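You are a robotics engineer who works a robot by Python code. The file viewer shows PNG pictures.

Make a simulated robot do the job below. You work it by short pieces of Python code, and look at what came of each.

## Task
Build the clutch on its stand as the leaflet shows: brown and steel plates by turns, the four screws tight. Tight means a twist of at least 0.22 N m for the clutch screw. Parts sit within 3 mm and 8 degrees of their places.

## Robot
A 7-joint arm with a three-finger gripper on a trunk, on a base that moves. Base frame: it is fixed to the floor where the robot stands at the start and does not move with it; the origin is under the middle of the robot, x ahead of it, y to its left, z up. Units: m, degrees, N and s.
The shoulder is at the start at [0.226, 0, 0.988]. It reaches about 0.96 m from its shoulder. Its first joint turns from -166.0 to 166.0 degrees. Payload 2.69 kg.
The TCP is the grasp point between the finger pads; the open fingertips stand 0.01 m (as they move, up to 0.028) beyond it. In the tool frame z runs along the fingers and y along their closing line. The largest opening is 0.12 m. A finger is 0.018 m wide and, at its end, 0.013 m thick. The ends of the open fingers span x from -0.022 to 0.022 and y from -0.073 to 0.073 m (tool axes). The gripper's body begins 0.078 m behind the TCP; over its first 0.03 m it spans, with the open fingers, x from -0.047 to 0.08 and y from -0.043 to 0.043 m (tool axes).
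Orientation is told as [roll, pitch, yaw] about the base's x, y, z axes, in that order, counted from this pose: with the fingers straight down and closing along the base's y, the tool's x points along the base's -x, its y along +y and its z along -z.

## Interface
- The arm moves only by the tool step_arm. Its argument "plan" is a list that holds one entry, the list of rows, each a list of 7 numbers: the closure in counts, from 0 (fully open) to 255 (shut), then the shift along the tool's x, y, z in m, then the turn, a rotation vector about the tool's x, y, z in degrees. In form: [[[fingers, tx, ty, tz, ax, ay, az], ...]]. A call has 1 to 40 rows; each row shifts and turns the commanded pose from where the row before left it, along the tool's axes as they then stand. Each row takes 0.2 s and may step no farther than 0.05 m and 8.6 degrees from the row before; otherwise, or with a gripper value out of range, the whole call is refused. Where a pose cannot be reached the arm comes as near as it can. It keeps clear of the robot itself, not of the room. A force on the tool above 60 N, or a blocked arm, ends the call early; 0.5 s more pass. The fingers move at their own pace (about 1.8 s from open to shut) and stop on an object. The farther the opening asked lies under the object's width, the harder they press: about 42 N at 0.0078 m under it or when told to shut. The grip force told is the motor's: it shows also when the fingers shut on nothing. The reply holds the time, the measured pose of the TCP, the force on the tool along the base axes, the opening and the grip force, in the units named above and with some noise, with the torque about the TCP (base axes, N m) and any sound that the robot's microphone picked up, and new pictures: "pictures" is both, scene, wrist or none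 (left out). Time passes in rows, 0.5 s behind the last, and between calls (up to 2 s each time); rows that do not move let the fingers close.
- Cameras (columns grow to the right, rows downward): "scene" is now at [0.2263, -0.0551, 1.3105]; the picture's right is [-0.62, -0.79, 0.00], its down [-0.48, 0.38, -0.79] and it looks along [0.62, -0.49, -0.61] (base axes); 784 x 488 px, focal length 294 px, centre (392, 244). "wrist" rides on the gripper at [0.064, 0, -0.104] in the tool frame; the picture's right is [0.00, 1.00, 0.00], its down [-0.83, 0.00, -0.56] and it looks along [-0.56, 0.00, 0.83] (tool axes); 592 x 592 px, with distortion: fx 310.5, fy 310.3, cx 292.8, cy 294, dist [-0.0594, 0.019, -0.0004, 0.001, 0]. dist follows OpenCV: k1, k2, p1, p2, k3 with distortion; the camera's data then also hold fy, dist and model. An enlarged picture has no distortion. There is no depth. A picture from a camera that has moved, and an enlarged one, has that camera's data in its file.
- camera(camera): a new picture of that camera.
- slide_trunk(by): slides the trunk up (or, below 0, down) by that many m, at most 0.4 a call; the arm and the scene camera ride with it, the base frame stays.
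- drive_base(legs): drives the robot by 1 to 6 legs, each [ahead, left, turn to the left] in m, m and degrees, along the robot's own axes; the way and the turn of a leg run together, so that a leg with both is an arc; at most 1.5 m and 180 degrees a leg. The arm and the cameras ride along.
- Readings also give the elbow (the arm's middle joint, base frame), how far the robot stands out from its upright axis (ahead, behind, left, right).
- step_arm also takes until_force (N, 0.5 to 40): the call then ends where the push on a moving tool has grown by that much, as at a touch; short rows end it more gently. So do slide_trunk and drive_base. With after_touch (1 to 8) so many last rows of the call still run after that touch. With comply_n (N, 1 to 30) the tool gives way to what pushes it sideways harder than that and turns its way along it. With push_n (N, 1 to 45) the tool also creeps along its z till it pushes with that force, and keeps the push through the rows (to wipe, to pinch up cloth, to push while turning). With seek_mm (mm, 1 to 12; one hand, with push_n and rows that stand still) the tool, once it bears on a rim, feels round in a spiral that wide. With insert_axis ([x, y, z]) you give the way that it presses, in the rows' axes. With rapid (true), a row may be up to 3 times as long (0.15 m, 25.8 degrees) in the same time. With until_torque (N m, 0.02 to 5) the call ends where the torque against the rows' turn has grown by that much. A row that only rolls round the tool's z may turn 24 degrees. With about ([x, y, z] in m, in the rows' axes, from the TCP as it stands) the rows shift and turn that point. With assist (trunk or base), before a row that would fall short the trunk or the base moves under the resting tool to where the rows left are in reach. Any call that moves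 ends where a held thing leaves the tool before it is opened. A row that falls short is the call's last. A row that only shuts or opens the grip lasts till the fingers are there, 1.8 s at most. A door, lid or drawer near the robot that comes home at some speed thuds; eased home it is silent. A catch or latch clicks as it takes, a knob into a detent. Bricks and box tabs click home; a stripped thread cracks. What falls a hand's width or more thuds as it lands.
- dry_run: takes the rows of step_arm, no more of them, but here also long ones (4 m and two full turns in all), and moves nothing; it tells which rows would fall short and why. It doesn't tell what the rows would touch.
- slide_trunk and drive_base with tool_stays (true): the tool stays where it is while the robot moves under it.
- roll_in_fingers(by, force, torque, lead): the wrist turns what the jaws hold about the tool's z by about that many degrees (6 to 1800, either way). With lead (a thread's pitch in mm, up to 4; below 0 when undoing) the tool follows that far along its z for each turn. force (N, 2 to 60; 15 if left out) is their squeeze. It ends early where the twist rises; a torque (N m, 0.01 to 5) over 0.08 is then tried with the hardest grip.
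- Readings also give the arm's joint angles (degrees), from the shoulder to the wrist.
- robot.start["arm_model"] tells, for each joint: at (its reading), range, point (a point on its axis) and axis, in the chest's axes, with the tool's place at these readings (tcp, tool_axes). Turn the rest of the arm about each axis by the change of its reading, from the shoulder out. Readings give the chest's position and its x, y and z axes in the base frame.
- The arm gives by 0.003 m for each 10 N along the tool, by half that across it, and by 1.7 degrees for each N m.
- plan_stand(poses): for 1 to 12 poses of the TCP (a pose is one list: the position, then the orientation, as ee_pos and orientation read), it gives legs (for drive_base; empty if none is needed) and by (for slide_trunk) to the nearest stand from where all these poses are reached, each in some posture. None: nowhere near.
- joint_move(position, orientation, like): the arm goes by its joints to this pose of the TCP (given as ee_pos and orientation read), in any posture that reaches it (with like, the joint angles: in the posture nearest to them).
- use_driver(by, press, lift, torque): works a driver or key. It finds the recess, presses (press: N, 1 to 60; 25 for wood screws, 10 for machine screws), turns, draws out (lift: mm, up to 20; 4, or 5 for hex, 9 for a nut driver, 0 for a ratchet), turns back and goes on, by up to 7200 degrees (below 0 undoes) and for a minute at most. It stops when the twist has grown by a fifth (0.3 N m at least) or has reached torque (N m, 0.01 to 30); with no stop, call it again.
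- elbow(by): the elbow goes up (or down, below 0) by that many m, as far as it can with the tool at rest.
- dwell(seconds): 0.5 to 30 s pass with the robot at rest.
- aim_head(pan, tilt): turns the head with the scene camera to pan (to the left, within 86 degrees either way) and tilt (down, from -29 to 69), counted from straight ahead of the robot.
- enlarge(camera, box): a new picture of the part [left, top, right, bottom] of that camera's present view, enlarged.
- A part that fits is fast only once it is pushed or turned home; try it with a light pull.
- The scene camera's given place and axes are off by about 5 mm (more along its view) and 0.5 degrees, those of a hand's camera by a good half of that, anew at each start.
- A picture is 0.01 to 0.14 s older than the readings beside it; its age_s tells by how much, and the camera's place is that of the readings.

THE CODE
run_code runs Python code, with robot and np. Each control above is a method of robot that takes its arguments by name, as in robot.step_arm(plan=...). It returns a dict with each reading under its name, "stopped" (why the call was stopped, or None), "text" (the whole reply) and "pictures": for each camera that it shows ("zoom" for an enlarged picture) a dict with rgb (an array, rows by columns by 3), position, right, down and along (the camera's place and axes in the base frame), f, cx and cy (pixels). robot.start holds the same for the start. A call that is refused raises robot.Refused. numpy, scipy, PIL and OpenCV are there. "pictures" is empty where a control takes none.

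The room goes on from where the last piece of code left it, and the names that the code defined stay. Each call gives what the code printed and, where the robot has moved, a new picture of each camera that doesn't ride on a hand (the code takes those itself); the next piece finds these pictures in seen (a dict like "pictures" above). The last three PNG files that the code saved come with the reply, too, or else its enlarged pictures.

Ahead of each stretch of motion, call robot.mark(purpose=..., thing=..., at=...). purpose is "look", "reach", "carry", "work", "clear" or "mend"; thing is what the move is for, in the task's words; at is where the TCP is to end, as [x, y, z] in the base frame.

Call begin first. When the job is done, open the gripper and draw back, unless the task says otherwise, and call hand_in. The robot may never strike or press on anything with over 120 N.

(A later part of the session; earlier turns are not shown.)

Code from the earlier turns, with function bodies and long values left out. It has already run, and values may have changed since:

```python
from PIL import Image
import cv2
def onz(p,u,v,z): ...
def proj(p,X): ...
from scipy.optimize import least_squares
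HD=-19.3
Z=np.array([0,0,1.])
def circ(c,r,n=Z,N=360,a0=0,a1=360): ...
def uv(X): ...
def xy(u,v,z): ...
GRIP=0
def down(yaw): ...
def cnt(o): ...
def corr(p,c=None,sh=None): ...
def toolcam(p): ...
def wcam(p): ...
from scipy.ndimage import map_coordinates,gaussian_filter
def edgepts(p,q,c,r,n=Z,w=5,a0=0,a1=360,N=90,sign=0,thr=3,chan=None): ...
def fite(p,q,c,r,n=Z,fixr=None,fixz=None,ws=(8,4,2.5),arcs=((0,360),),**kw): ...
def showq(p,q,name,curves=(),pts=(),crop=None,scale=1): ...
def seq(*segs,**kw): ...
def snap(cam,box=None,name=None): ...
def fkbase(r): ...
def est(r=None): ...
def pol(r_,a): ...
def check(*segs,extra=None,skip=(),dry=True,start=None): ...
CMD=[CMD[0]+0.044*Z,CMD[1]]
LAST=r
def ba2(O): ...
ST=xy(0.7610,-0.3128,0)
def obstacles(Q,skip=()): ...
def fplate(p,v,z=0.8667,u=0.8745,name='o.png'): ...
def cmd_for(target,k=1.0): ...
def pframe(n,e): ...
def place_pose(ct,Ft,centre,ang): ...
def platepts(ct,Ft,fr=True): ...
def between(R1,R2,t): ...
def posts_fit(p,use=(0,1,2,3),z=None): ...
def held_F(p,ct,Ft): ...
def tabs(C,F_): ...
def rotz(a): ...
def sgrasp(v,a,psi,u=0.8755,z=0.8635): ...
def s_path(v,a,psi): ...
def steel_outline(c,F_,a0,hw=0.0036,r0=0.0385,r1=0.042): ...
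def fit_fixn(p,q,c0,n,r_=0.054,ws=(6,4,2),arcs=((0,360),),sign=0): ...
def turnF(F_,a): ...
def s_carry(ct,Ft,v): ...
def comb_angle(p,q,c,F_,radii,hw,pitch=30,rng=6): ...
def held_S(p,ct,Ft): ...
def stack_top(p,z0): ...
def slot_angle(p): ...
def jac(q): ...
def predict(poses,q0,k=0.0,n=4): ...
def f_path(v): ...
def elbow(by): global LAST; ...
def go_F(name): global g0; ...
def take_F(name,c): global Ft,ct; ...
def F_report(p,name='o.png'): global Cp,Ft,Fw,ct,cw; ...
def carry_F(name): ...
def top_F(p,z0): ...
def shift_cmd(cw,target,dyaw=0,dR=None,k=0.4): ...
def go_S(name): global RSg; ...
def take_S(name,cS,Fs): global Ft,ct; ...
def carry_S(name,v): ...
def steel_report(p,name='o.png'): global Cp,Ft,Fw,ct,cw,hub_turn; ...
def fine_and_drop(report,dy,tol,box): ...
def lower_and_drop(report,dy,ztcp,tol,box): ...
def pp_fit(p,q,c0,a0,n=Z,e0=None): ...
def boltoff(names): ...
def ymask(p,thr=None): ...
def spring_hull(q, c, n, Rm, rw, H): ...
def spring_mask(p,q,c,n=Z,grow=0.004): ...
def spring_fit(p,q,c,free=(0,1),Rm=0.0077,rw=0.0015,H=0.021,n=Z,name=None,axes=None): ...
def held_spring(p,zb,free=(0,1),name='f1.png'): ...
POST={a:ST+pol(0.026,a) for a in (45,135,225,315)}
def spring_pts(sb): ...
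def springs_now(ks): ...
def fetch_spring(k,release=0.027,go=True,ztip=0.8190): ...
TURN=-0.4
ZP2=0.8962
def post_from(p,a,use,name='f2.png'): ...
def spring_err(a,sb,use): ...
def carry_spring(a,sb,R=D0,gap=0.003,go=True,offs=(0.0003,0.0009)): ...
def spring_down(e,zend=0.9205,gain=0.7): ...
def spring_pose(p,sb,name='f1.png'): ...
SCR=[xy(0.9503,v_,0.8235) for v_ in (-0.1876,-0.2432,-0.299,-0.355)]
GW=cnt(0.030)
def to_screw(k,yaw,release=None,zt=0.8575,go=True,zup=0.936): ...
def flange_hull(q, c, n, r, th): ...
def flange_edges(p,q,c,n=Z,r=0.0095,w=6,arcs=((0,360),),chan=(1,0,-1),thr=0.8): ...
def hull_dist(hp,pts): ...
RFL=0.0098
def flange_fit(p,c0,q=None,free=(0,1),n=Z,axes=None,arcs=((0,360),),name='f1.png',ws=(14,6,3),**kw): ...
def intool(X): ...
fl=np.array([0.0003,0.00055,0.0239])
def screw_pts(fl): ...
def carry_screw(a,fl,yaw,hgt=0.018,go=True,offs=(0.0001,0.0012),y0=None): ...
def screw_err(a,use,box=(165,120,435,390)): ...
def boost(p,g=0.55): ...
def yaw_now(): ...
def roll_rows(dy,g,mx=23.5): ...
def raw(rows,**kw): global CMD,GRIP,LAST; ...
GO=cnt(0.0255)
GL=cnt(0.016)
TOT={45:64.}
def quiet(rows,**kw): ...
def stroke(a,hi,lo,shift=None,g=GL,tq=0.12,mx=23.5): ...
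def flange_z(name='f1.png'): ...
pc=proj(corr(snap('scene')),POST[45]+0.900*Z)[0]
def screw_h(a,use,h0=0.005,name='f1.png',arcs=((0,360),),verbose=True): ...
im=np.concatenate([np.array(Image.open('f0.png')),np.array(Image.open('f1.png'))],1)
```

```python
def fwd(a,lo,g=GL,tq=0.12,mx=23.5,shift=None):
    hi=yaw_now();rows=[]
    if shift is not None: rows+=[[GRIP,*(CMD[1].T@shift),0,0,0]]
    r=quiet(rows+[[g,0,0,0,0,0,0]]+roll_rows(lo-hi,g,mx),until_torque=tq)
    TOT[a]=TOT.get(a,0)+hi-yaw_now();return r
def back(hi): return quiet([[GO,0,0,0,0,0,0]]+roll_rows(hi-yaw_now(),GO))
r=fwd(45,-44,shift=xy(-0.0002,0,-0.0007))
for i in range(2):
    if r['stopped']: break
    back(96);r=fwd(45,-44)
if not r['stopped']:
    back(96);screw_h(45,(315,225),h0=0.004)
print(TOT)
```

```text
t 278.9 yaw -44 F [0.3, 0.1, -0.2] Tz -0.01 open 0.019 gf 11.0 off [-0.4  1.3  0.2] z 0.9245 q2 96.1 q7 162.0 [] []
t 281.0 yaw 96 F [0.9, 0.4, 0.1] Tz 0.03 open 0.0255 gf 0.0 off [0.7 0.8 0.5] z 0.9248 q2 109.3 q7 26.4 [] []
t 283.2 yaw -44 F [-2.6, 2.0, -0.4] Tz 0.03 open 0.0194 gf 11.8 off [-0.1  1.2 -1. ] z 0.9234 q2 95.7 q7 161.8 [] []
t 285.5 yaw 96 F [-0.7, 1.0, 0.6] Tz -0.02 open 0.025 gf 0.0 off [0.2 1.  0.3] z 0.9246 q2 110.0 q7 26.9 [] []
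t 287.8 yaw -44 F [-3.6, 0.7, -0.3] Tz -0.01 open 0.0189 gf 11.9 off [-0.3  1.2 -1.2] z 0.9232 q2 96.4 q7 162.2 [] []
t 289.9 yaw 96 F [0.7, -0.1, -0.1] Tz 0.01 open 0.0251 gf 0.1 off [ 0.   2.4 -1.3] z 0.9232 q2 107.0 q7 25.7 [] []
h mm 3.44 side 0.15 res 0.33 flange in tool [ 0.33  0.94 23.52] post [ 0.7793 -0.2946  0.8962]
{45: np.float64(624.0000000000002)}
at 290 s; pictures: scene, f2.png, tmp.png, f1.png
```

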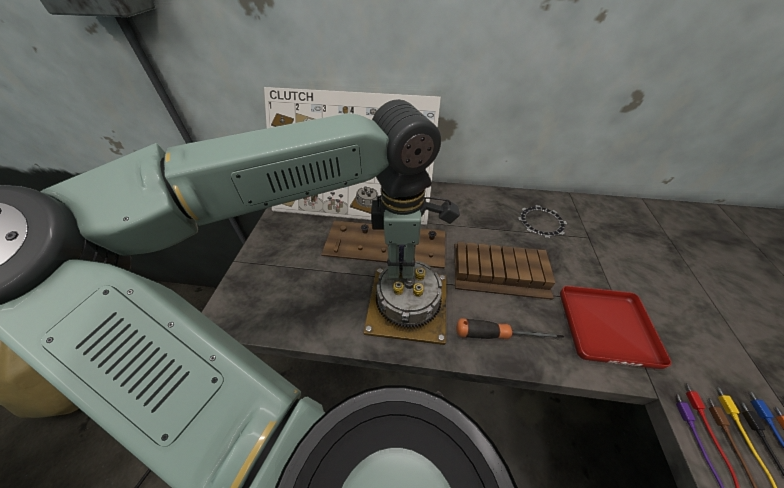

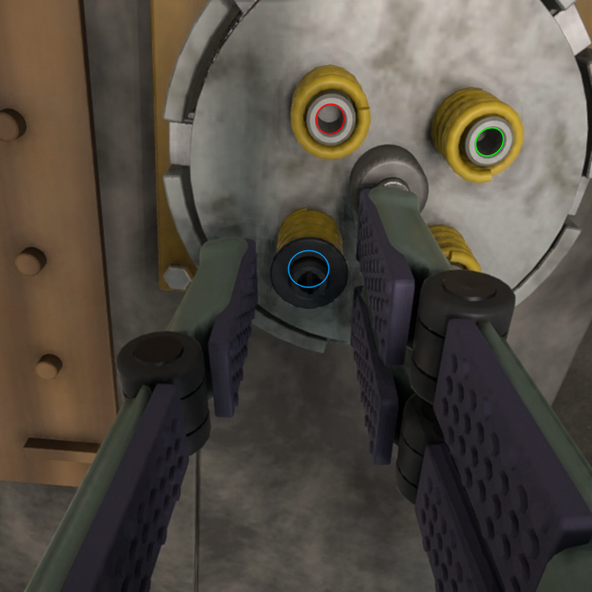

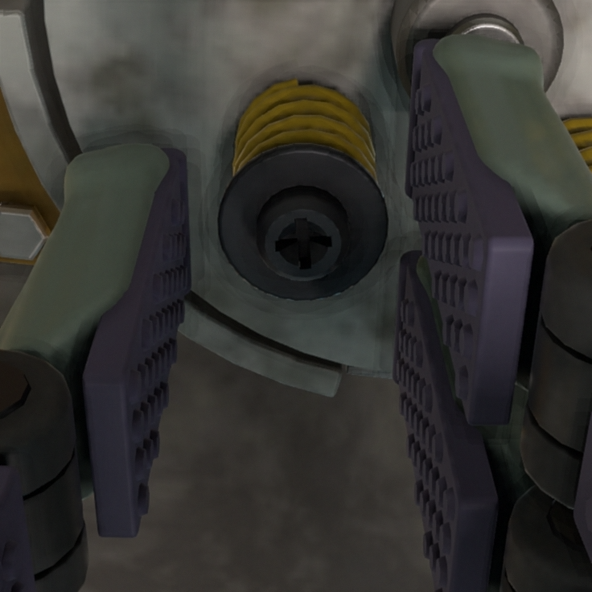

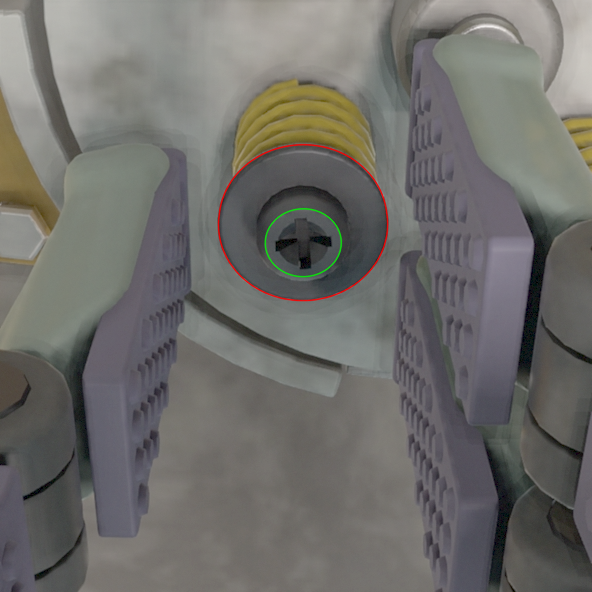

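```python
r=fwd(45,-46,shift=xy(0,-0.0003,0.0003))
def back(hi,shift=None):
    rows=[[GO,0,0,0,0,0,0]]+roll_rows(hi-yaw_now(),GO)
    if shift is not None: rows+=[[GO,*(down(HD+hi).T@shift),0,0,0]]
    return quiet(rows)
for i in range(4):
    if r['stopped']: break
    back(24,shift=-0.0016*Z if i==0 else (-0.0006*Z if i==2 else None));r=fwd(45,-46)
print(TOT);screw_h(45,(135,225),h0=0.002)
```

```text
t 292.6 yaw -46 F [-2.1, -1.8, -4.0] Tz 0.02 open 0.019 gf 11.0 off [-0.7  1.8 -1.2] z 0.9234 q2 93.9 q7 163.4 [] []
t 294.6 yaw 24 F [1.0, -0.4, 0.4] Tz 0.0 open 0.0253 gf 0.1 off [1.1 1.3 0.1] z 0.923 q2 106.0 q7 97.3 [] []
t 296.5 yaw -46 F [-0.7, 1.2, -1.0] Tz -0.03 open 0.0191 gf 11.6 off [0.6 0.8 0.1] z 0.923 q2 95.8 q7 163.6 [] []
t 298.9 yaw 24 F [0.0, -0.1, -0.1] Tz -0.02 open 0.0257 gf 0.0 off [ 0.6  1.5 -0.5] z 0.9226 q2 105.1 q7 96.9 [] []
t 300.3 yaw -46 F [-0.9, -0.6, -0.1] Tz -0.02 open 0.0193 gf 11.5 off [ 0.4 -0.8  0.7] z 0.9234 q2 95.4 q7 163.5 [] []
t 301.9 yaw 24 F [-0.7, 0.6, 0.3] Tz 0.02 open 0.0249 gf 0.1 off [ 0.9  1.3 -0.3] z 0.9222 q2 105.2 q7 96.8 [] []
t 303.6 yaw -46 F [-1.3, -2.7, -0.9] Tz 0.03 open 0.0197 gf 11.8 off [-0.1  0.8 -1. ] z 0.9214 q2 95.4 q7 163.8 [] []
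t 305.1 yaw 24 F [0.6, 0.1, -1.1] Tz 0.04 open 0.0254 gf 0.1 off [ 0.4  1.4 -0.7] z 0.9218 q2 104.8 q7 96.7 [] []
t 306.8 yaw -46 F [-2.0, -2.3, 1.1] Tz 0.01 open 0.0194 gf 11.6 off [-0.5  1.1  0.7] z 0.9229 q2 95.4 q7 163.9 [] []
{45: np.float64(1046.0000000000002)}
h mm 3.84 side -0.11 res 0.21 flange in tool [ 0.15  0.47 22.86] post [ 0.7798 -0.2952  0.8962]
at 307 s; pictures: scene, f2.png, tmp.png, f1.png
```

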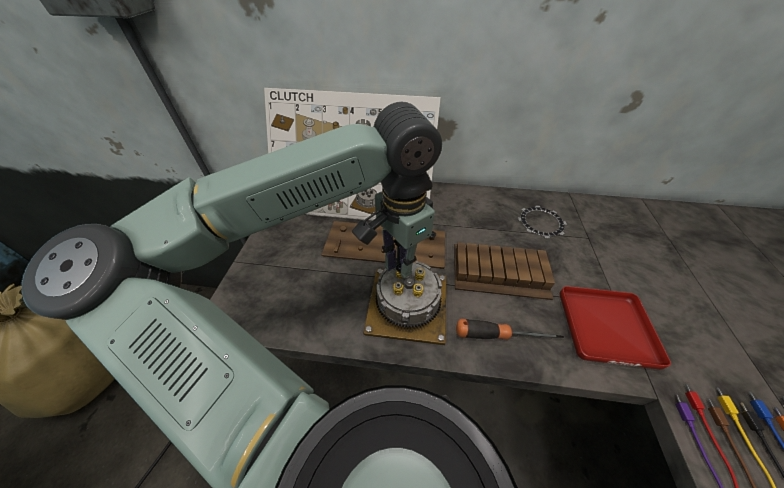

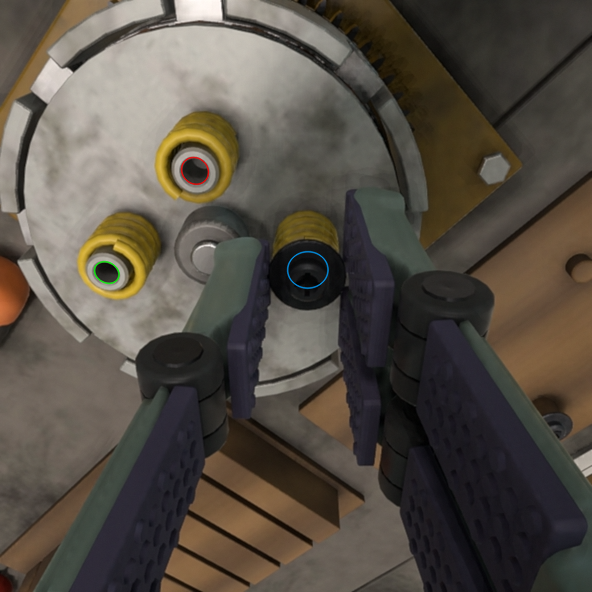

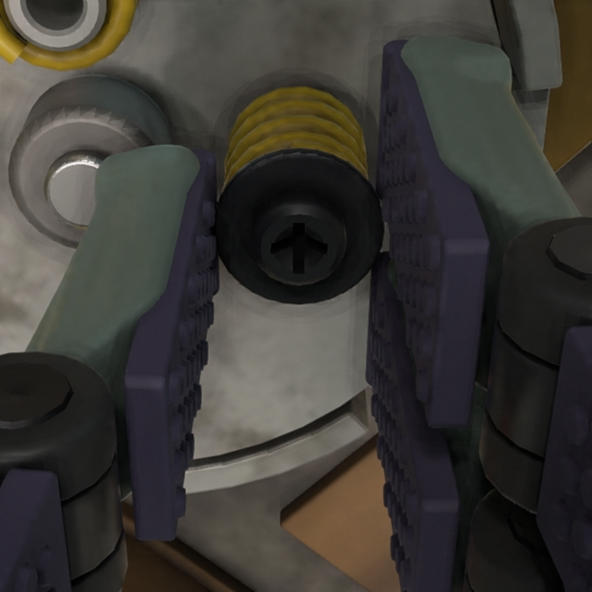

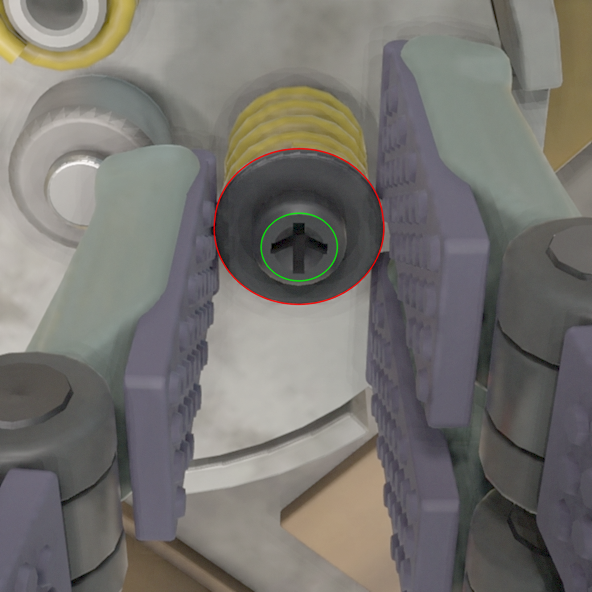

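```python
for i in range(8):
    back(26,shift=-0.0007*Z if i==5 else None);r=fwd(45,-46)
    if r['stopped']: break
print(TOT);screw_h(45,(135,225),h0=0.002)
```

```text
t 308.5 yaw 26 F [0.1, 0.3, -0.3] Tz -0.01 open 0.025 gf 0.0 off [0.1 1.7 0.5] z 0.9227 q2 105.3 q7 94.9 [] []
t 310.3 yaw -46 F [-4.2, 1.3, -0.1] Tz 0.0 open 0.0187 gf 11.7 off [-0.1  0.6 -0.7] z 0.9216 q2 95.0 q7 163.6 [] []
t 312.0 yaw 26 F [-0.2, -0.2, 0.0] Tz 0.0 open 0.0253 gf 0.1 off [0.6 1.3 0. ] z 0.9226 q2 105.1 q7 94.6 [] []
t 313.7 yaw -46 F [-2.4, -2.3, 0.6] Tz 0.02 open 0.0191 gf 11.6 off [-0.   1.7 -1.8] z 0.9208 q2 94.6 q7 164.0 [] []
t 315.4 yaw 26 F [-0.5, 0.4, 0.0] Tz 0.01 open 0.0253 gf 0.1 off [-1.1  1.  -0.5] z 0.9221 q2 104.4 q7 94.2 [] []
t 317.1 yaw -46 F [-3.6, 0.2, 0.1] Tz -0.02 open 0.0189 gf 11.6 off [-0.4  1.1 -1.8] z 0.9209 q2 95.0 q7 163.7 [] []
t 318.9 yaw 26 F [1.0, 1.0, 0.0] Tz 0.0 open 0.0252 gf 0.1 off [-0.2  2.4 -0.6] z 0.9219 q2 104.9 q7 95.0 [] []
t 320.6 yaw -46 F [0.8, -2.8, -0.1] Tz 0.05 open 0.0192 gf 11.3 off [-0.1  1.5 -0.1] z 0.9222 q2 94.5 q7 163.7 [] []
t 322.3 yaw 26 F [0.5, 0.2, 0.0] Tz -0.03 open 0.0252 gf 0.1 off [-0.3  2.1  0.7] z 0.923 q2 104.9 q7 94.7 [] []
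t 324.2 yaw -46 F [-4.2, 1.3, -0.1] Tz 0.02 open 0.019 gf 11.2 off [0.7 0.2 0.6] z 0.9229 q2 94.5 q7 163.9 [] []
t 326.1 yaw 26 F [-0.1, 0.4, 0.0] Tz 0.02 open 0.0252 gf 0.1 off [ 0.2  0.4 -0.4] z 0.9213 q2 104.7 q7 94.5 [] []
t 327.7 yaw -15 F [-1.6, 1.5, 0.0] Tz -0.06 open 0.0194 gf 12.5 off [-0.5  1.6 -0.7] z 0.9208 q2 98.8 q7 133.1 [] ['stopped in row 5: the torque grew by the amount asked; the commanded pose is now the measured one']
{45: np.float64(1446.838343660162)}
h mm 0.3 side 0.43 res 0.55 flange in tool [-0.79  0.49 24.27] post [ 0.7801 -0.2954  0.8962]
at 328 s; pictures: scene, f2.png, tmp.png, f1.png
```

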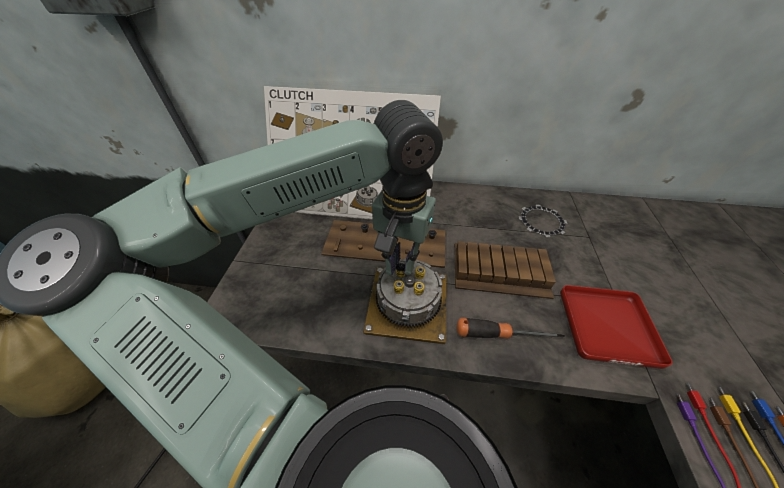

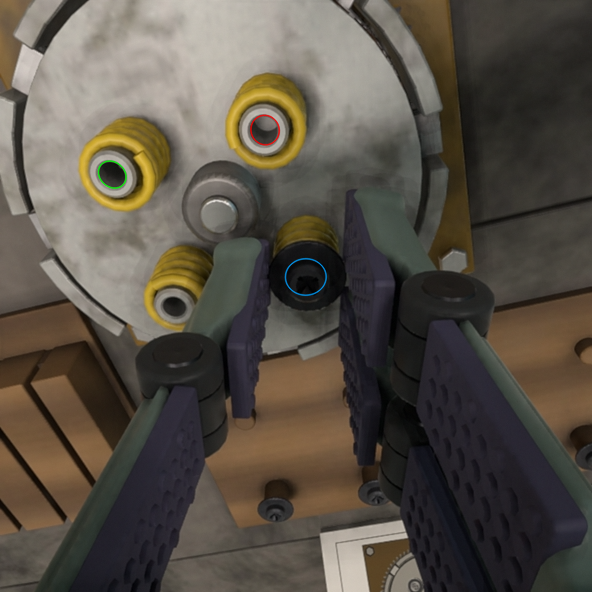

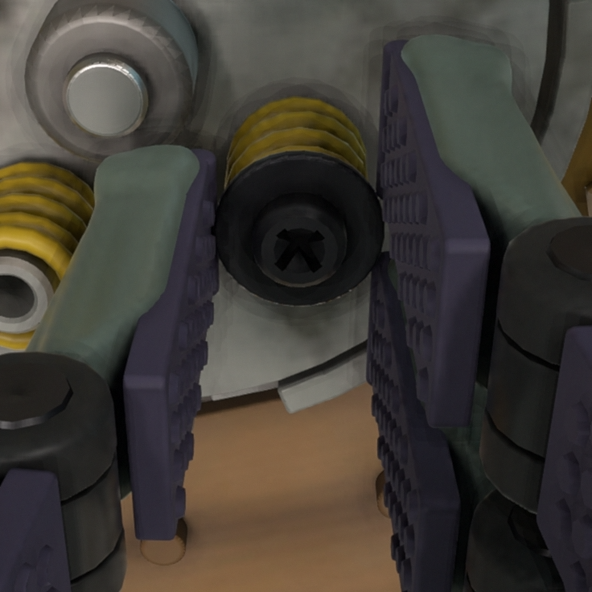

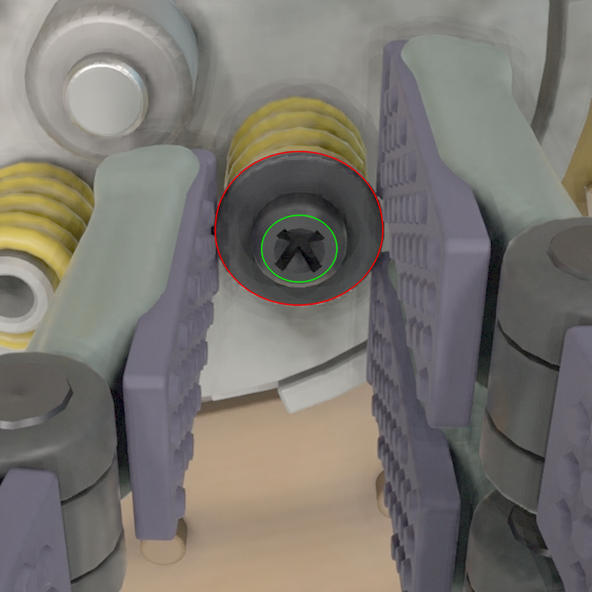

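```python
GM=cnt(0.0125)
def cross_pic(name):
    p=snap('wrist',box=[258,220,334,296],name='tmp.png');im=(255*(p['rgb']/255.)**0.5).astype(np.uint8);Image.fromarray(im).save(name);return im
ca=cross_pic('c0.png')
y0=yaw_now()
r=raw([[GM,0,0,0,0,0,0]]+[[GM,0,0,0,0,0,1.5]]*18,until_torque=0.30)
cb=cross_pic('c1.png');print('turned',y0-yaw_now())
Image.fromarray(np.concatenate([ca,cb],1)).save('cmp.png')
```

```text
t 334.3 uvz [ 0.7802 -0.2976  0.9214] ori [-0.3, -0.2, -60.3] F [-0.5, -3.3, 0.4] T [-0.07, 0.04, 0.22] open 0.0186 gf 25.0 q [-67.9, 95.2, 70.0, 130.5, 72.7, 101.4, 158.2] stopped None
  > joints allow a turn about the tool's z of: [10.0, -140.0]
  fk [ 0.7799 -0.2964  0.9211] fk-cmd mm [ 0.   0.4 -0.6] deg [-0.15  0.05  0.68] yaw -41.8 elbow [0.5567, -0.1937, 1.071]
turned 27.00000000000003
at 334 s; pictures: scene, tmp.png, c1.png, cmp.png
```

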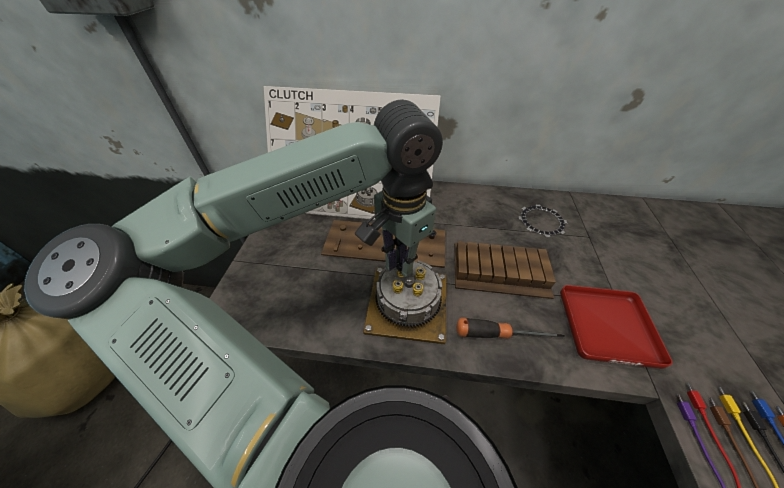

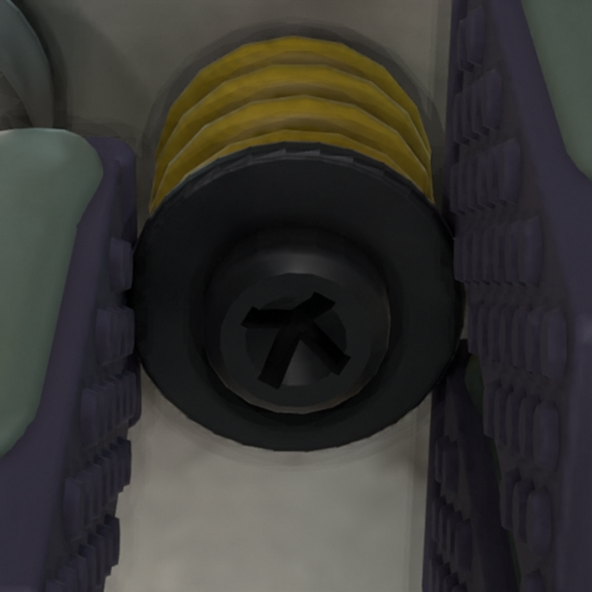

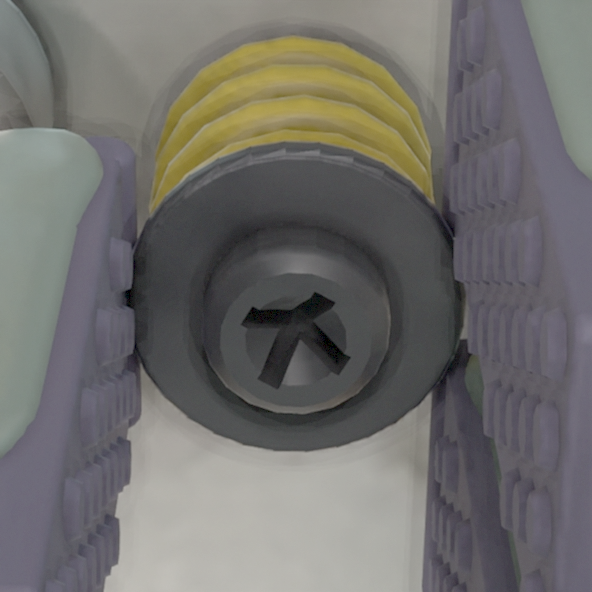

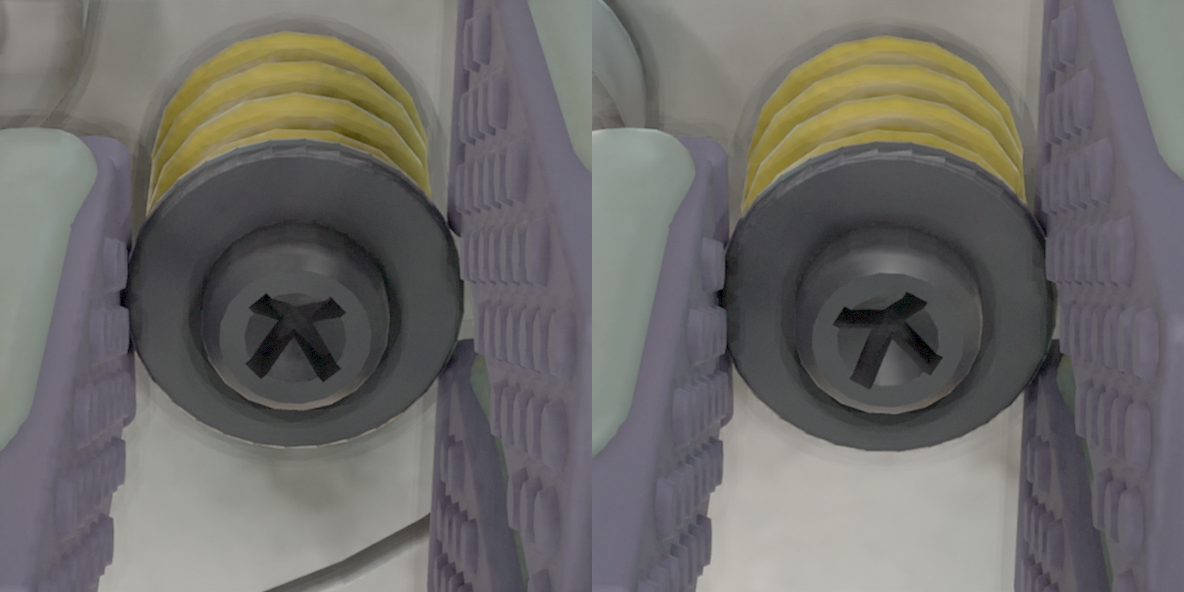

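```python
y0=yaw_now()
r=raw([[255,0,0,0,0,0,0]]+[[255,0,0,0,0,0,1.5]]*7+[[255,0,0,0,0,0,0]]*2)
cc=cross_pic('c1.png');print('turned',y0-yaw_now())
Image.fromarray(np.concatenate([cb,cc],1)).save('cmp.png')
print(r.keys())
x=robot.camera(camera='wrist');print(x['text'])
```

```text
t 336.6 uvz [ 0.7803 -0.2974  0.9213] ori [-0.4, -0.4, -70.9] F [-4.0, -2.1, 0.3] T [-0.06, 0.07, 0.31] open 0.0186 gf 41.7 q [-67.6, 93.7, 69.4, 130.4, 73.2, 102.7, 168.5] stopped None
  > mean force: [-3.72, -2.48, -0.12]
  > joints allow a turn about the tool's z of: [0.0, -150.0]
  fk [ 0.7801 -0.2956  0.9207] fk-cmd mm [ 0.2  1.1 -0.9] deg [-0.36  0.24  0.72] yaw -52.3 elbow [0.5603, -0.195, 1.0646]
turned 10.500000000000014
dict_keys(['stopped', 'text', 'clock', 'ee_pos', 'orientation', 'wrist_force', 'mean force', 'wrist_torque', 'opening', 'gripper_force', 'joint angles', 'elbow', "joints allow a turn about the tool's z of", 'trunk travel left (down, up)', 'robot x, y, heading', 'stands out', 'chest position', 'chest axes', 'head pan, tilt', 'pictures'])
taken
at 337 s; pictures: scene, tmp.png, c1.png, cmp.png
```

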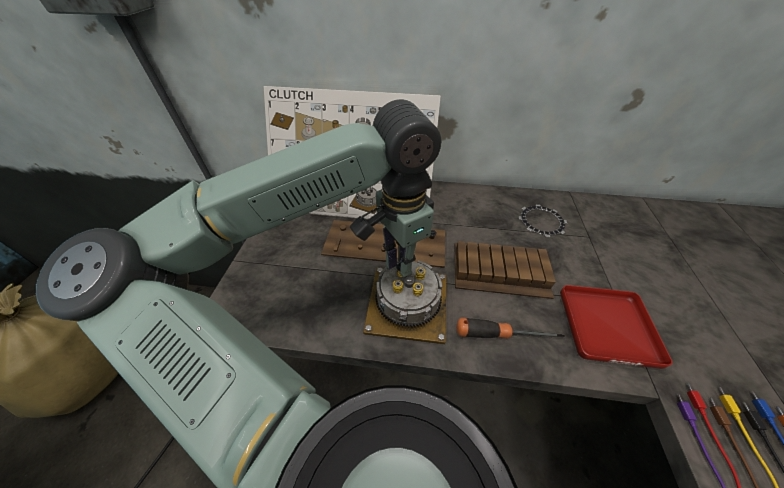

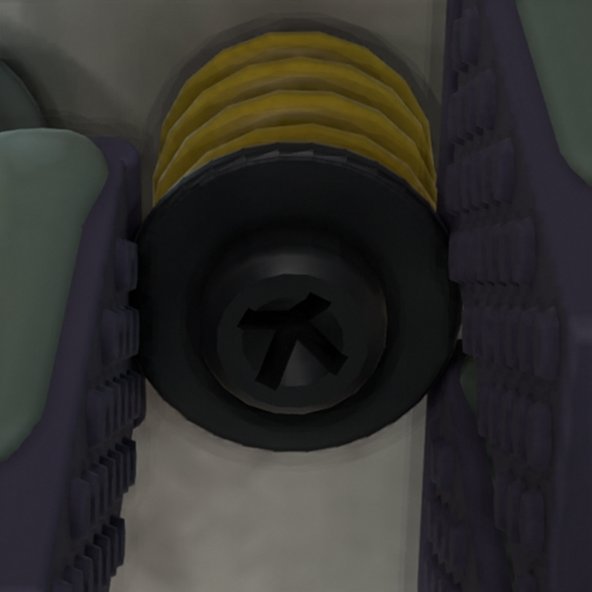

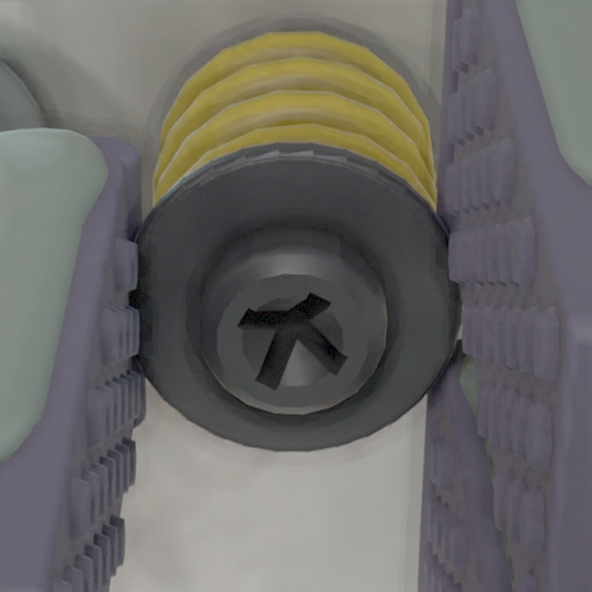

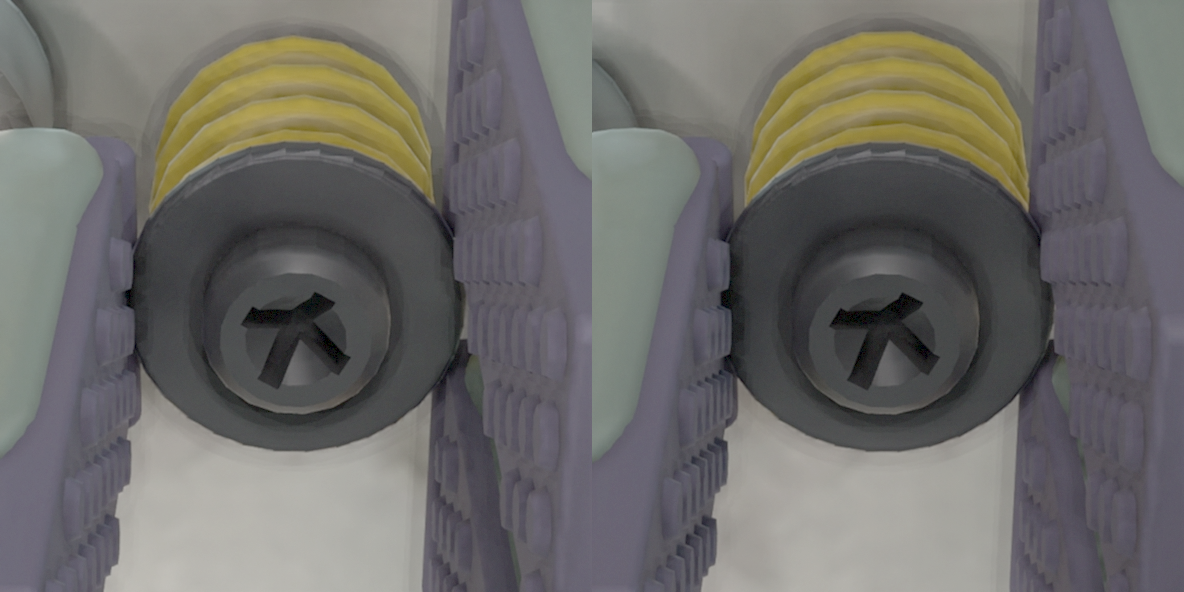

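```python
tz=[robot.dwell(seconds=0.5)['wrist_torque'][2] for _ in range(2)];print(tz)
def to_screw(k,yaw,release=0.0255,zt=0.8470,go=True,zup=0.940):
    c0=uv(CMD[0]);R=down(HD+yaw);tg=SCR[k].copy();tg[2]=zt;tg=tg+xy(0.0002,-0.0004,0)-R@np.array([0.0003,0.0005,0]);m=uv(tg-xy(0.0008,0.0006,0.0003))
    d=m[:2]-c0[:2];d/=np.linalg.norm(d);y0=yaw_now();dy=yaw-y0
    g0=cnt(release)
    wp=[(xy(c0[0],c0[1],zup),CMD[1]),(xy(*(c0[:2]+d*0.04),zup+0.012),down(HD+y0+0.25*dy)),(xy(*(m[:2]-d*0.04),0.925),down(HD+y0+0.8*dy)),(xy(m[0],m[1],zt+0.022),R)]
    b=[(wp,lambda f:g0 if f<1.3 else GW,0.028,8.0),([(xy(*m),R)],None,0.008)]
    cl,ok=check(([(CMD[0]+0.0001*Z,CMD[1])],g0,0.01),*b,skip=('pp','posts','board'))
    if go and ok and cl>2:
        robot.mark(purpose='clear',thing='screw',at=xy(c0[0],c0[1],zup).tolist());seq(('grip',g0,1))
        robot.mark(purpose='reach',thing='screw',at=tg.tolist());seq(*b)
        p=snap('wrist',box=[220,200,370,350],name='tmp.png')
        for fr_ in ((0,1,2),(0,1)):
            o=flange_fit(p,SCR[k],free=fr_);print(uv(o[0]),o[1:],'in tool',np.round(intool(o[0])*1000,2))
        return o[0]
if min(tz)>0.26: Xs=to_screw(2,75)
```

```text
[0.34, 0.29]
25 rows; clearance mm [(20.0, 'table', 24), (22.4, 'basket', 0), (30.2, 'leaflet', 24), (93.0, 'rackbase', 24)] every row is in reach
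t 338.6 uvz [ 0.7803 -0.2973  0.9214] ori [-0.3, -0.2, -71.2] F [-0.1, -0.3, 0.2] T [0.0, 0.0, -0.02] open 0.0255 gf 0.0 q [-67.5, 93.7, 69.4, 130.4, 73.2, 102.7, 168.6] stopped None
  > mean force: [-0.29, -0.08, 0.1]
  > joints allow a turn about the tool's z of: [0.0, -160.0]
  fk [ 0.7801 -0.2962  0.9207] fk-cmd mm [ 0.2  0.6 -0.9] read-cmd [ 0.4 -0.5 -0.3] deg [-0.37  0.24  0.53] chest [0.2104, -0.4215, 1.029]
t 343.7 uvz [ 0.9499 -0.2987  0.8471] ori [0.0, 0.3, 55.9] F [-0.1, -0.2, 0.3] T [0.0, 0.01, 0.03] open 0.0301 gf 0.0 q [-51.0, 102.9, 93.4, 100.3, 77.6, 84.3, 58.8] stopped None
  > joints allow a turn about the tool's z of: [110.0, -240.0]
  fk [ 0.9503 -0.2986  0.846 ] fk-cmd mm [ 0.1  1.2 -0.7] read-cmd [-0.3  1.1  0.4] deg [-0.24  0.17  0.23] chest [0.2113, -0.4223, 1.031]
[ 0.9503 -0.2989  0.8222] (108, 0.29) in tool [ 0.1  -0.1  23.96]
[ 0.9501 -0.2994  0.8235] (116, 0.52) in tool [ 0.68 -0.04 22.71]
at 344 s; pictures: scene, tmp.png, f1.png
```

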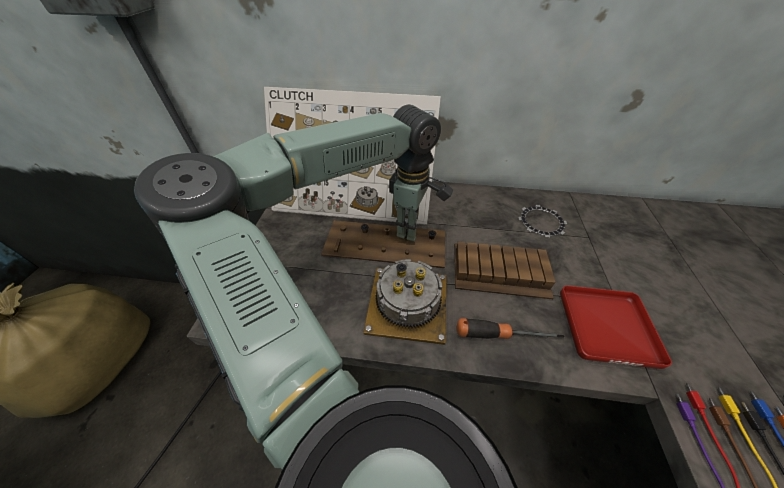

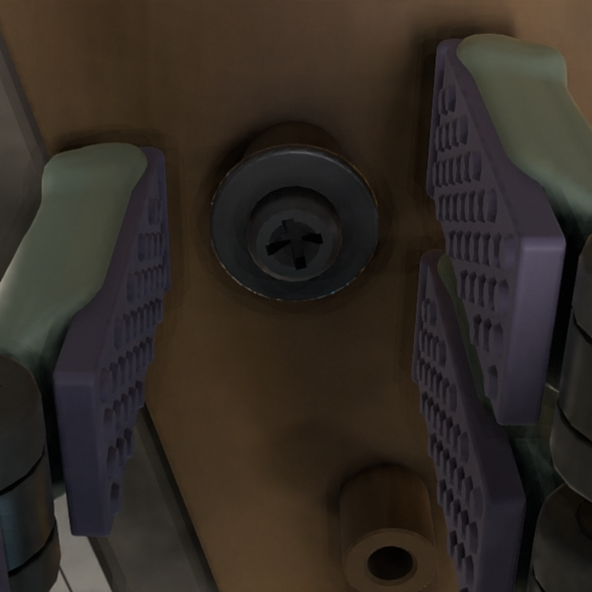

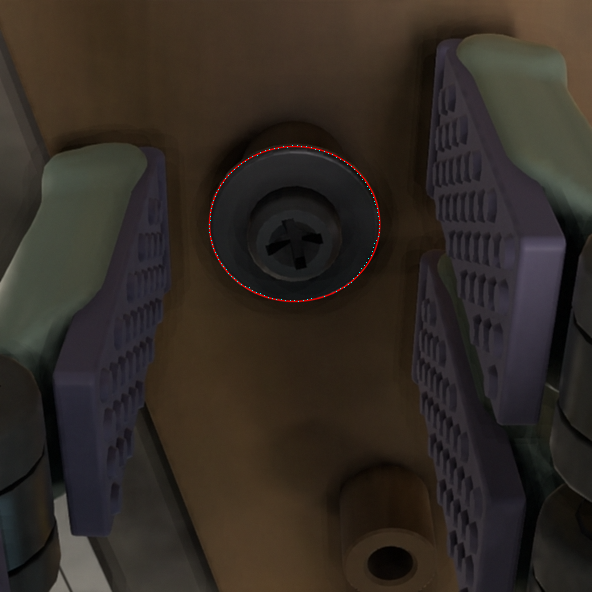

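```python
def grip_screw(k):
    global fl
    seq(('grip',GM,3))
    p=snap('wrist',box=[220,200,370,350],name='tmp.png');Image.fromarray(boost(p)).save('held.png')
    a_=intool(flange_fit(p,SCR[k],free=(0,1,2))[0]);b_=intool(flange_fit(p,SCR[k],free=(0,1))[0]);print(np.round(a_*1000,2),np.round(b_*1000,2))
    fl=(a_+b_)/2;fl[0]-=0.0001;return p
ph=grip_screw(2)
if LAST['opening']>0.018 and LAST['gripper_force']>15:
    tg=carry_screw(225,fl,204,hgt=0.016,offs=(0.0002,0.0013),y0=yaw_now())
    e,v7=screw_err(225,(315,135))
    v16=snap('wrist',box=[220,200,370,350],name='tmp.png')
    Image.fromarray(cv2.resize(np.concatenate([boost(ph)[100:340,170:430],boost(v16)[100:340,170:430]],1),None,fx=2,fy=2,interpolation=cv2.INTER_CUBIC)).save('cmp.png')
```

```text
t 345.1 uvz [ 0.95   -0.2987  0.847 ] ori [0.0, 0.3, 55.9] F [0.1, -0.7, -0.1] T [-0.01, 0.0, -0.02] open 0.0194 gf 24.5 q [-51.0, 102.9, 93.4, 100.3, 77.6, 84.3, 58.8] stopped None
  > mean force: [0.15, 0.2, -0.05]
  > joints allow a turn about the tool's z of: [110.0, -240.0]
  fk [ 0.9503 -0.2986  0.846 ] fk-cmd mm [ 0.1  1.2 -0.7] read-cmd [-0.2  1.1  0.3] deg [-0.24  0.17  0.23] chest [0.2113, -0.4223, 1.031]
[ 0.18  0.46 23.9 ] [ 0.74  0.4  22.69]
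29 rows; clearance mm [(-0.5, 'posts', 28), (24.0, 'basket', 28), (38.1, 'leaflet', 0), (90.0, 'driver', 28)] every row is in reach
Traceback (most recent call last):
  File "code158", line 10, in <module>
    e,v7=screw_err(225,(315,135))
         ~~~~~~~~~^^^^^^^^^^^^^^^
  File "code145", line 17, in screw_err
    p=snap('wrist',box=list(box),name='tmp.png');P_=post_from(p,a,use);T,R=est();e=(T+R@fl)-P_;print('flange - post mm (u,v,z)',np.round(uv(e)*1000,2),'off',np.round(uv(T-CMD[0])*1000,1));return e,p
                                                    ~~~~~~~~~^^^^^^^^^
  File "code129", line 6, in post_from
    x=fite(p,q,c0,0.0031,fixz=ZP2,fixr=0.0031,ws=(7,4,3,2),sign=1,thr=1.5);E.append(x[0][:3]-pol(0.026,b+TURN)+pol(0.026,a+TURN));cv_.append(circ(x[0][:3],0.0031));print('  from',b,uv(E[-1]),x[1:])
  File "code25", line 31, in fite
    pts=np.concatenate([e for e in [edgepts(p,q,x[:3],x[3],n,w_,a,b,N=max(8,int(abs(b-a)/4)),**kw) for a,b in arcs] if len(e)])
ValueError: need at least one array to concatenate
at 345 s; pictures: scene, held.png, f1.png, tmp.png
```

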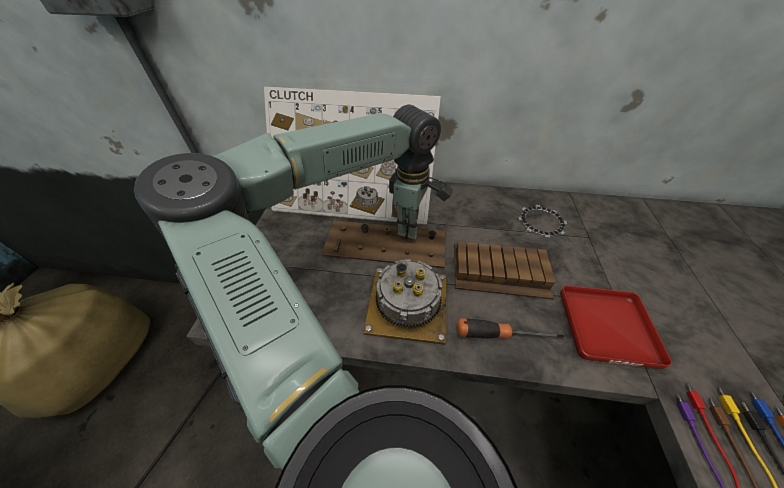

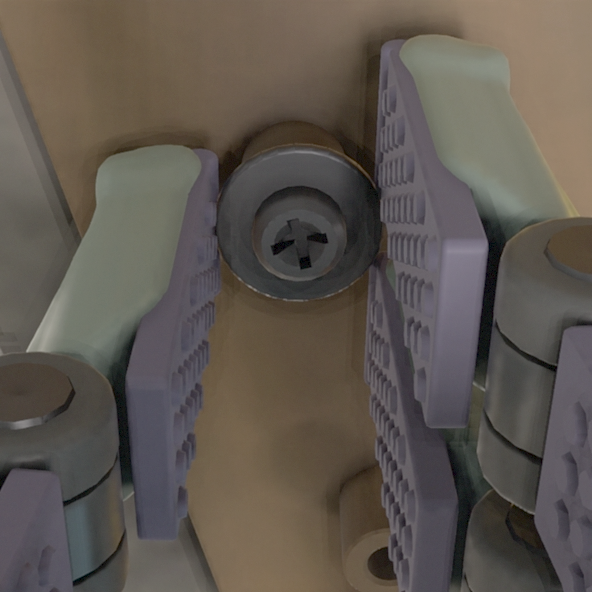

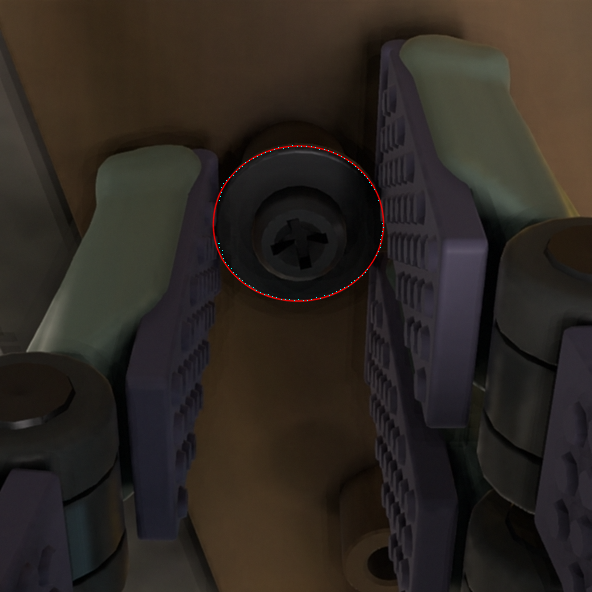

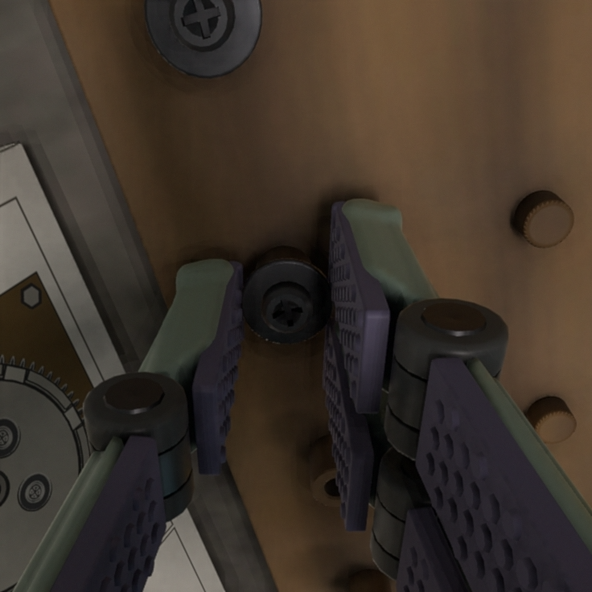

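```python
tg=carry_screw(225,fl,204,hgt=0.018,offs=(0.0002,0.0013),y0=yaw_now())
e,v7=screw_err(225,(315,135))
v16=snap('wrist',box=[220,200,370,350],name='tmp.png')
Image.fromarray(cv2.resize(np.concatenate([boost(ph)[100:340,170:430],boost(v16)[100:340,170:430]],1),None,fx=2,fy=2,interpolation=cv2.INTER_CUBIC)).save('cmp.png')
```

```text
29 rows; clearance mm [(1.5, 'posts', 28), (26.0, 'basket', 28), (38.1, 'leaflet', 0), (90.9, 'rackbase', 0)] every row is in reach
t 351.2 uvz [ 0.7428 -0.3328  0.9366] ori [-0.1, -0.3, -175.3] F [-0.9, 0.3, -0.4] T [0.04, 0.0, -0.01] open 0.0194 gf 25.3 q [-69.9, 108.9, 69.5, 135.5, 62.2, 90.1, -90.8] stopped None
  > joints allow a turn about the tool's z of: [270.0, -40.0]
  fk [ 0.7426 -0.332   0.9383] fk-cmd mm [0.7 0.4 0.8] read-cmd [ 0.9 -0.4 -0.9] deg [0.02 0.2  0.06] chest [0.2108, -0.4218, 1.0272]
  from 315 [ 0.743  -0.3302  0.8962] (0.108, 43)
  from 135 [ 0.7421 -0.3312  0.8962] (0.056, 83)
flange - post mm (u,v,z) [ 0.57 -1.71 18.53] off [0.7 0.3 0.5]
at 351 s; pictures: scene, f2.png, tmp.png, cmp.png
```

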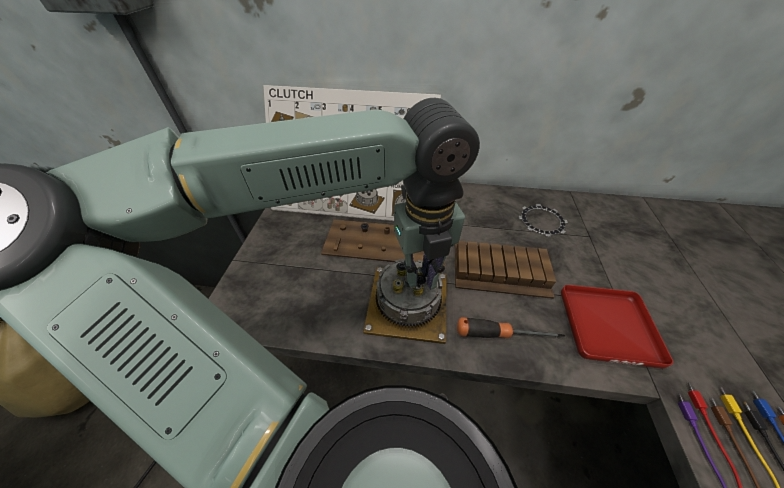

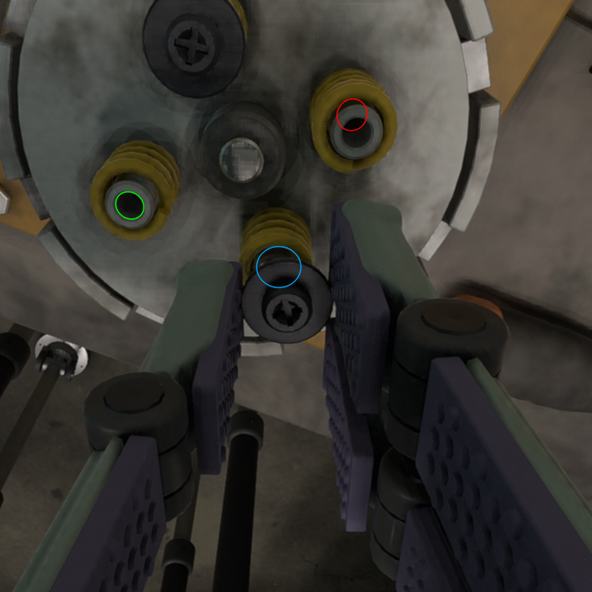

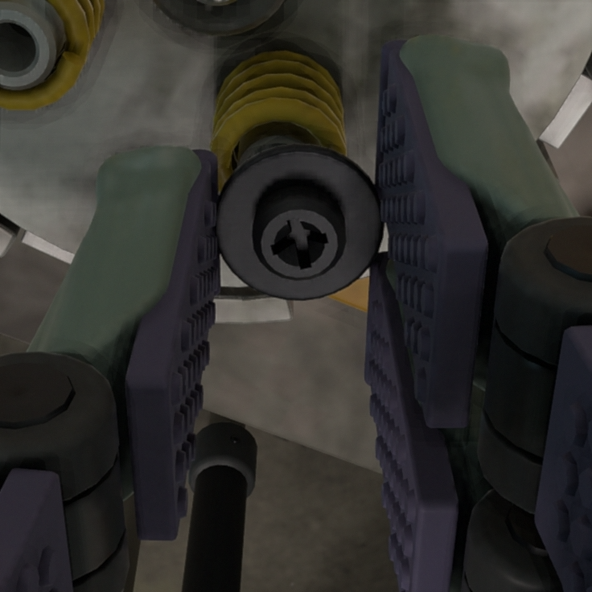

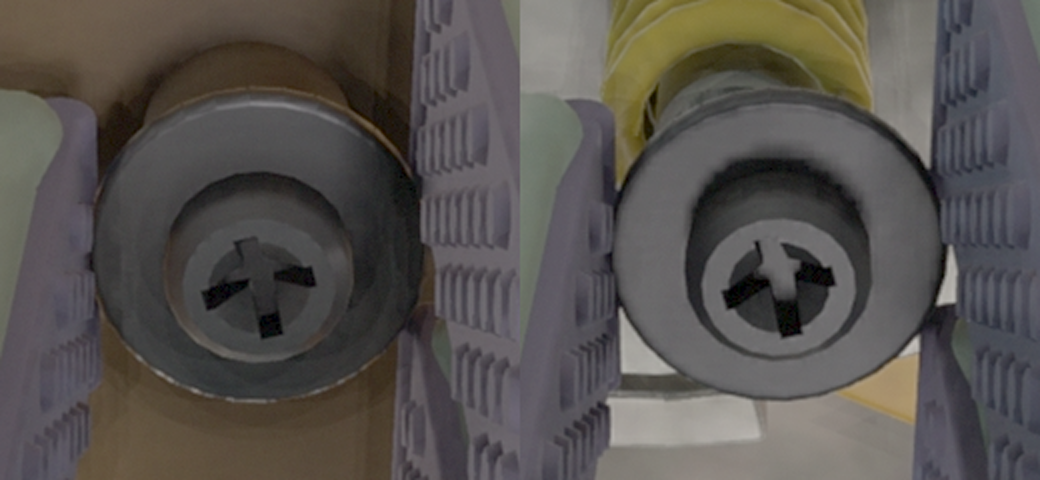

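```python
def bore(p,b,px=None):
    q=wcam(p);c0=ST+xy(0.0002,-0.0003,ZP2)+pol(0.026,b+TURN)
    im=gaussian_filter(p['rgb'].astype(float).mean(2),1.0)
    if px is None:
        best=None
        for du in np.arange(-0.004,0.0041,0.0004):
            for dv in np.arange(-0.004,0.0041,0.0004):
                c=c0+xy(du,dv,0);A=proj(q,circ(c,0.0023,Z,24));B=proj(q,circ(c,0.0038,Z,24))
                sc=np.percentile(map_coordinates(im,[B[:,1],B[:,0]],order=1)-map_coordinates(im,[A[:,1],A[:,0]],order=1),25)
                if best is None or sc>best[0]: best=(sc,c)
        c0=best[1]
    else: c0=onz(q,*px,ZP2)
    x=fite(p,q,c0,0.0031,fixz=ZP2,fixr=0.0031,ws=(4,3,2),sign=1,thr=1.0);return x[0][:3],x[1:]
def post_from(p,a,use,name='f2.png'):
    q=wcam(p);PP=[];cv_=[]
    for b in use:
        X,inf=bore(p,b);PP.append(X);cv_.append(circ(X,0.0031));print('  bore',b,uv(X),inf)
    PP=np.array(PP);M=np.array([pol(0.026,b) for b in use]);an=TURN
    if len(use)>1:
        a_=PP-PP.mean(0);b_=M-M.mean(0);an=np.degrees(np.arctan2(np.cross(b_,a_)[:,2].sum(),(a_*b_).sum()));sc=np.sqrt((a_**2).sum()/(b_**2).sum());print('  turn',round(an,2),'scale',round(sc,4))
    C=(PP-np.array([pol(0.026,b+an) for b in use])).mean(0);P_=C+pol(0.026,a+an);print('  centre',uv(C),'post',uv(P_))
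    showq(p,q,name,cv_+[circ(P_,0.0052)]);return P_
P_=post_from(v7,225,(315,135));T,R=est();print(np.round(uv(T+R@fl-P_)*1000,2))
```

```text
bore 315 [ 0.777  -0.333   0.8962] (0.065, 82)
  bore 135 [ 0.7423 -0.2944  0.8962] (0.058, 80)
  turn -3.11 scale 0.9978
  centre [ 0.7596 -0.3137  0.8962] post [ 0.7403 -0.3311  0.8962]
[ 2.79 -1.33 18.53]
at 351 s; pictures: f2.png
```

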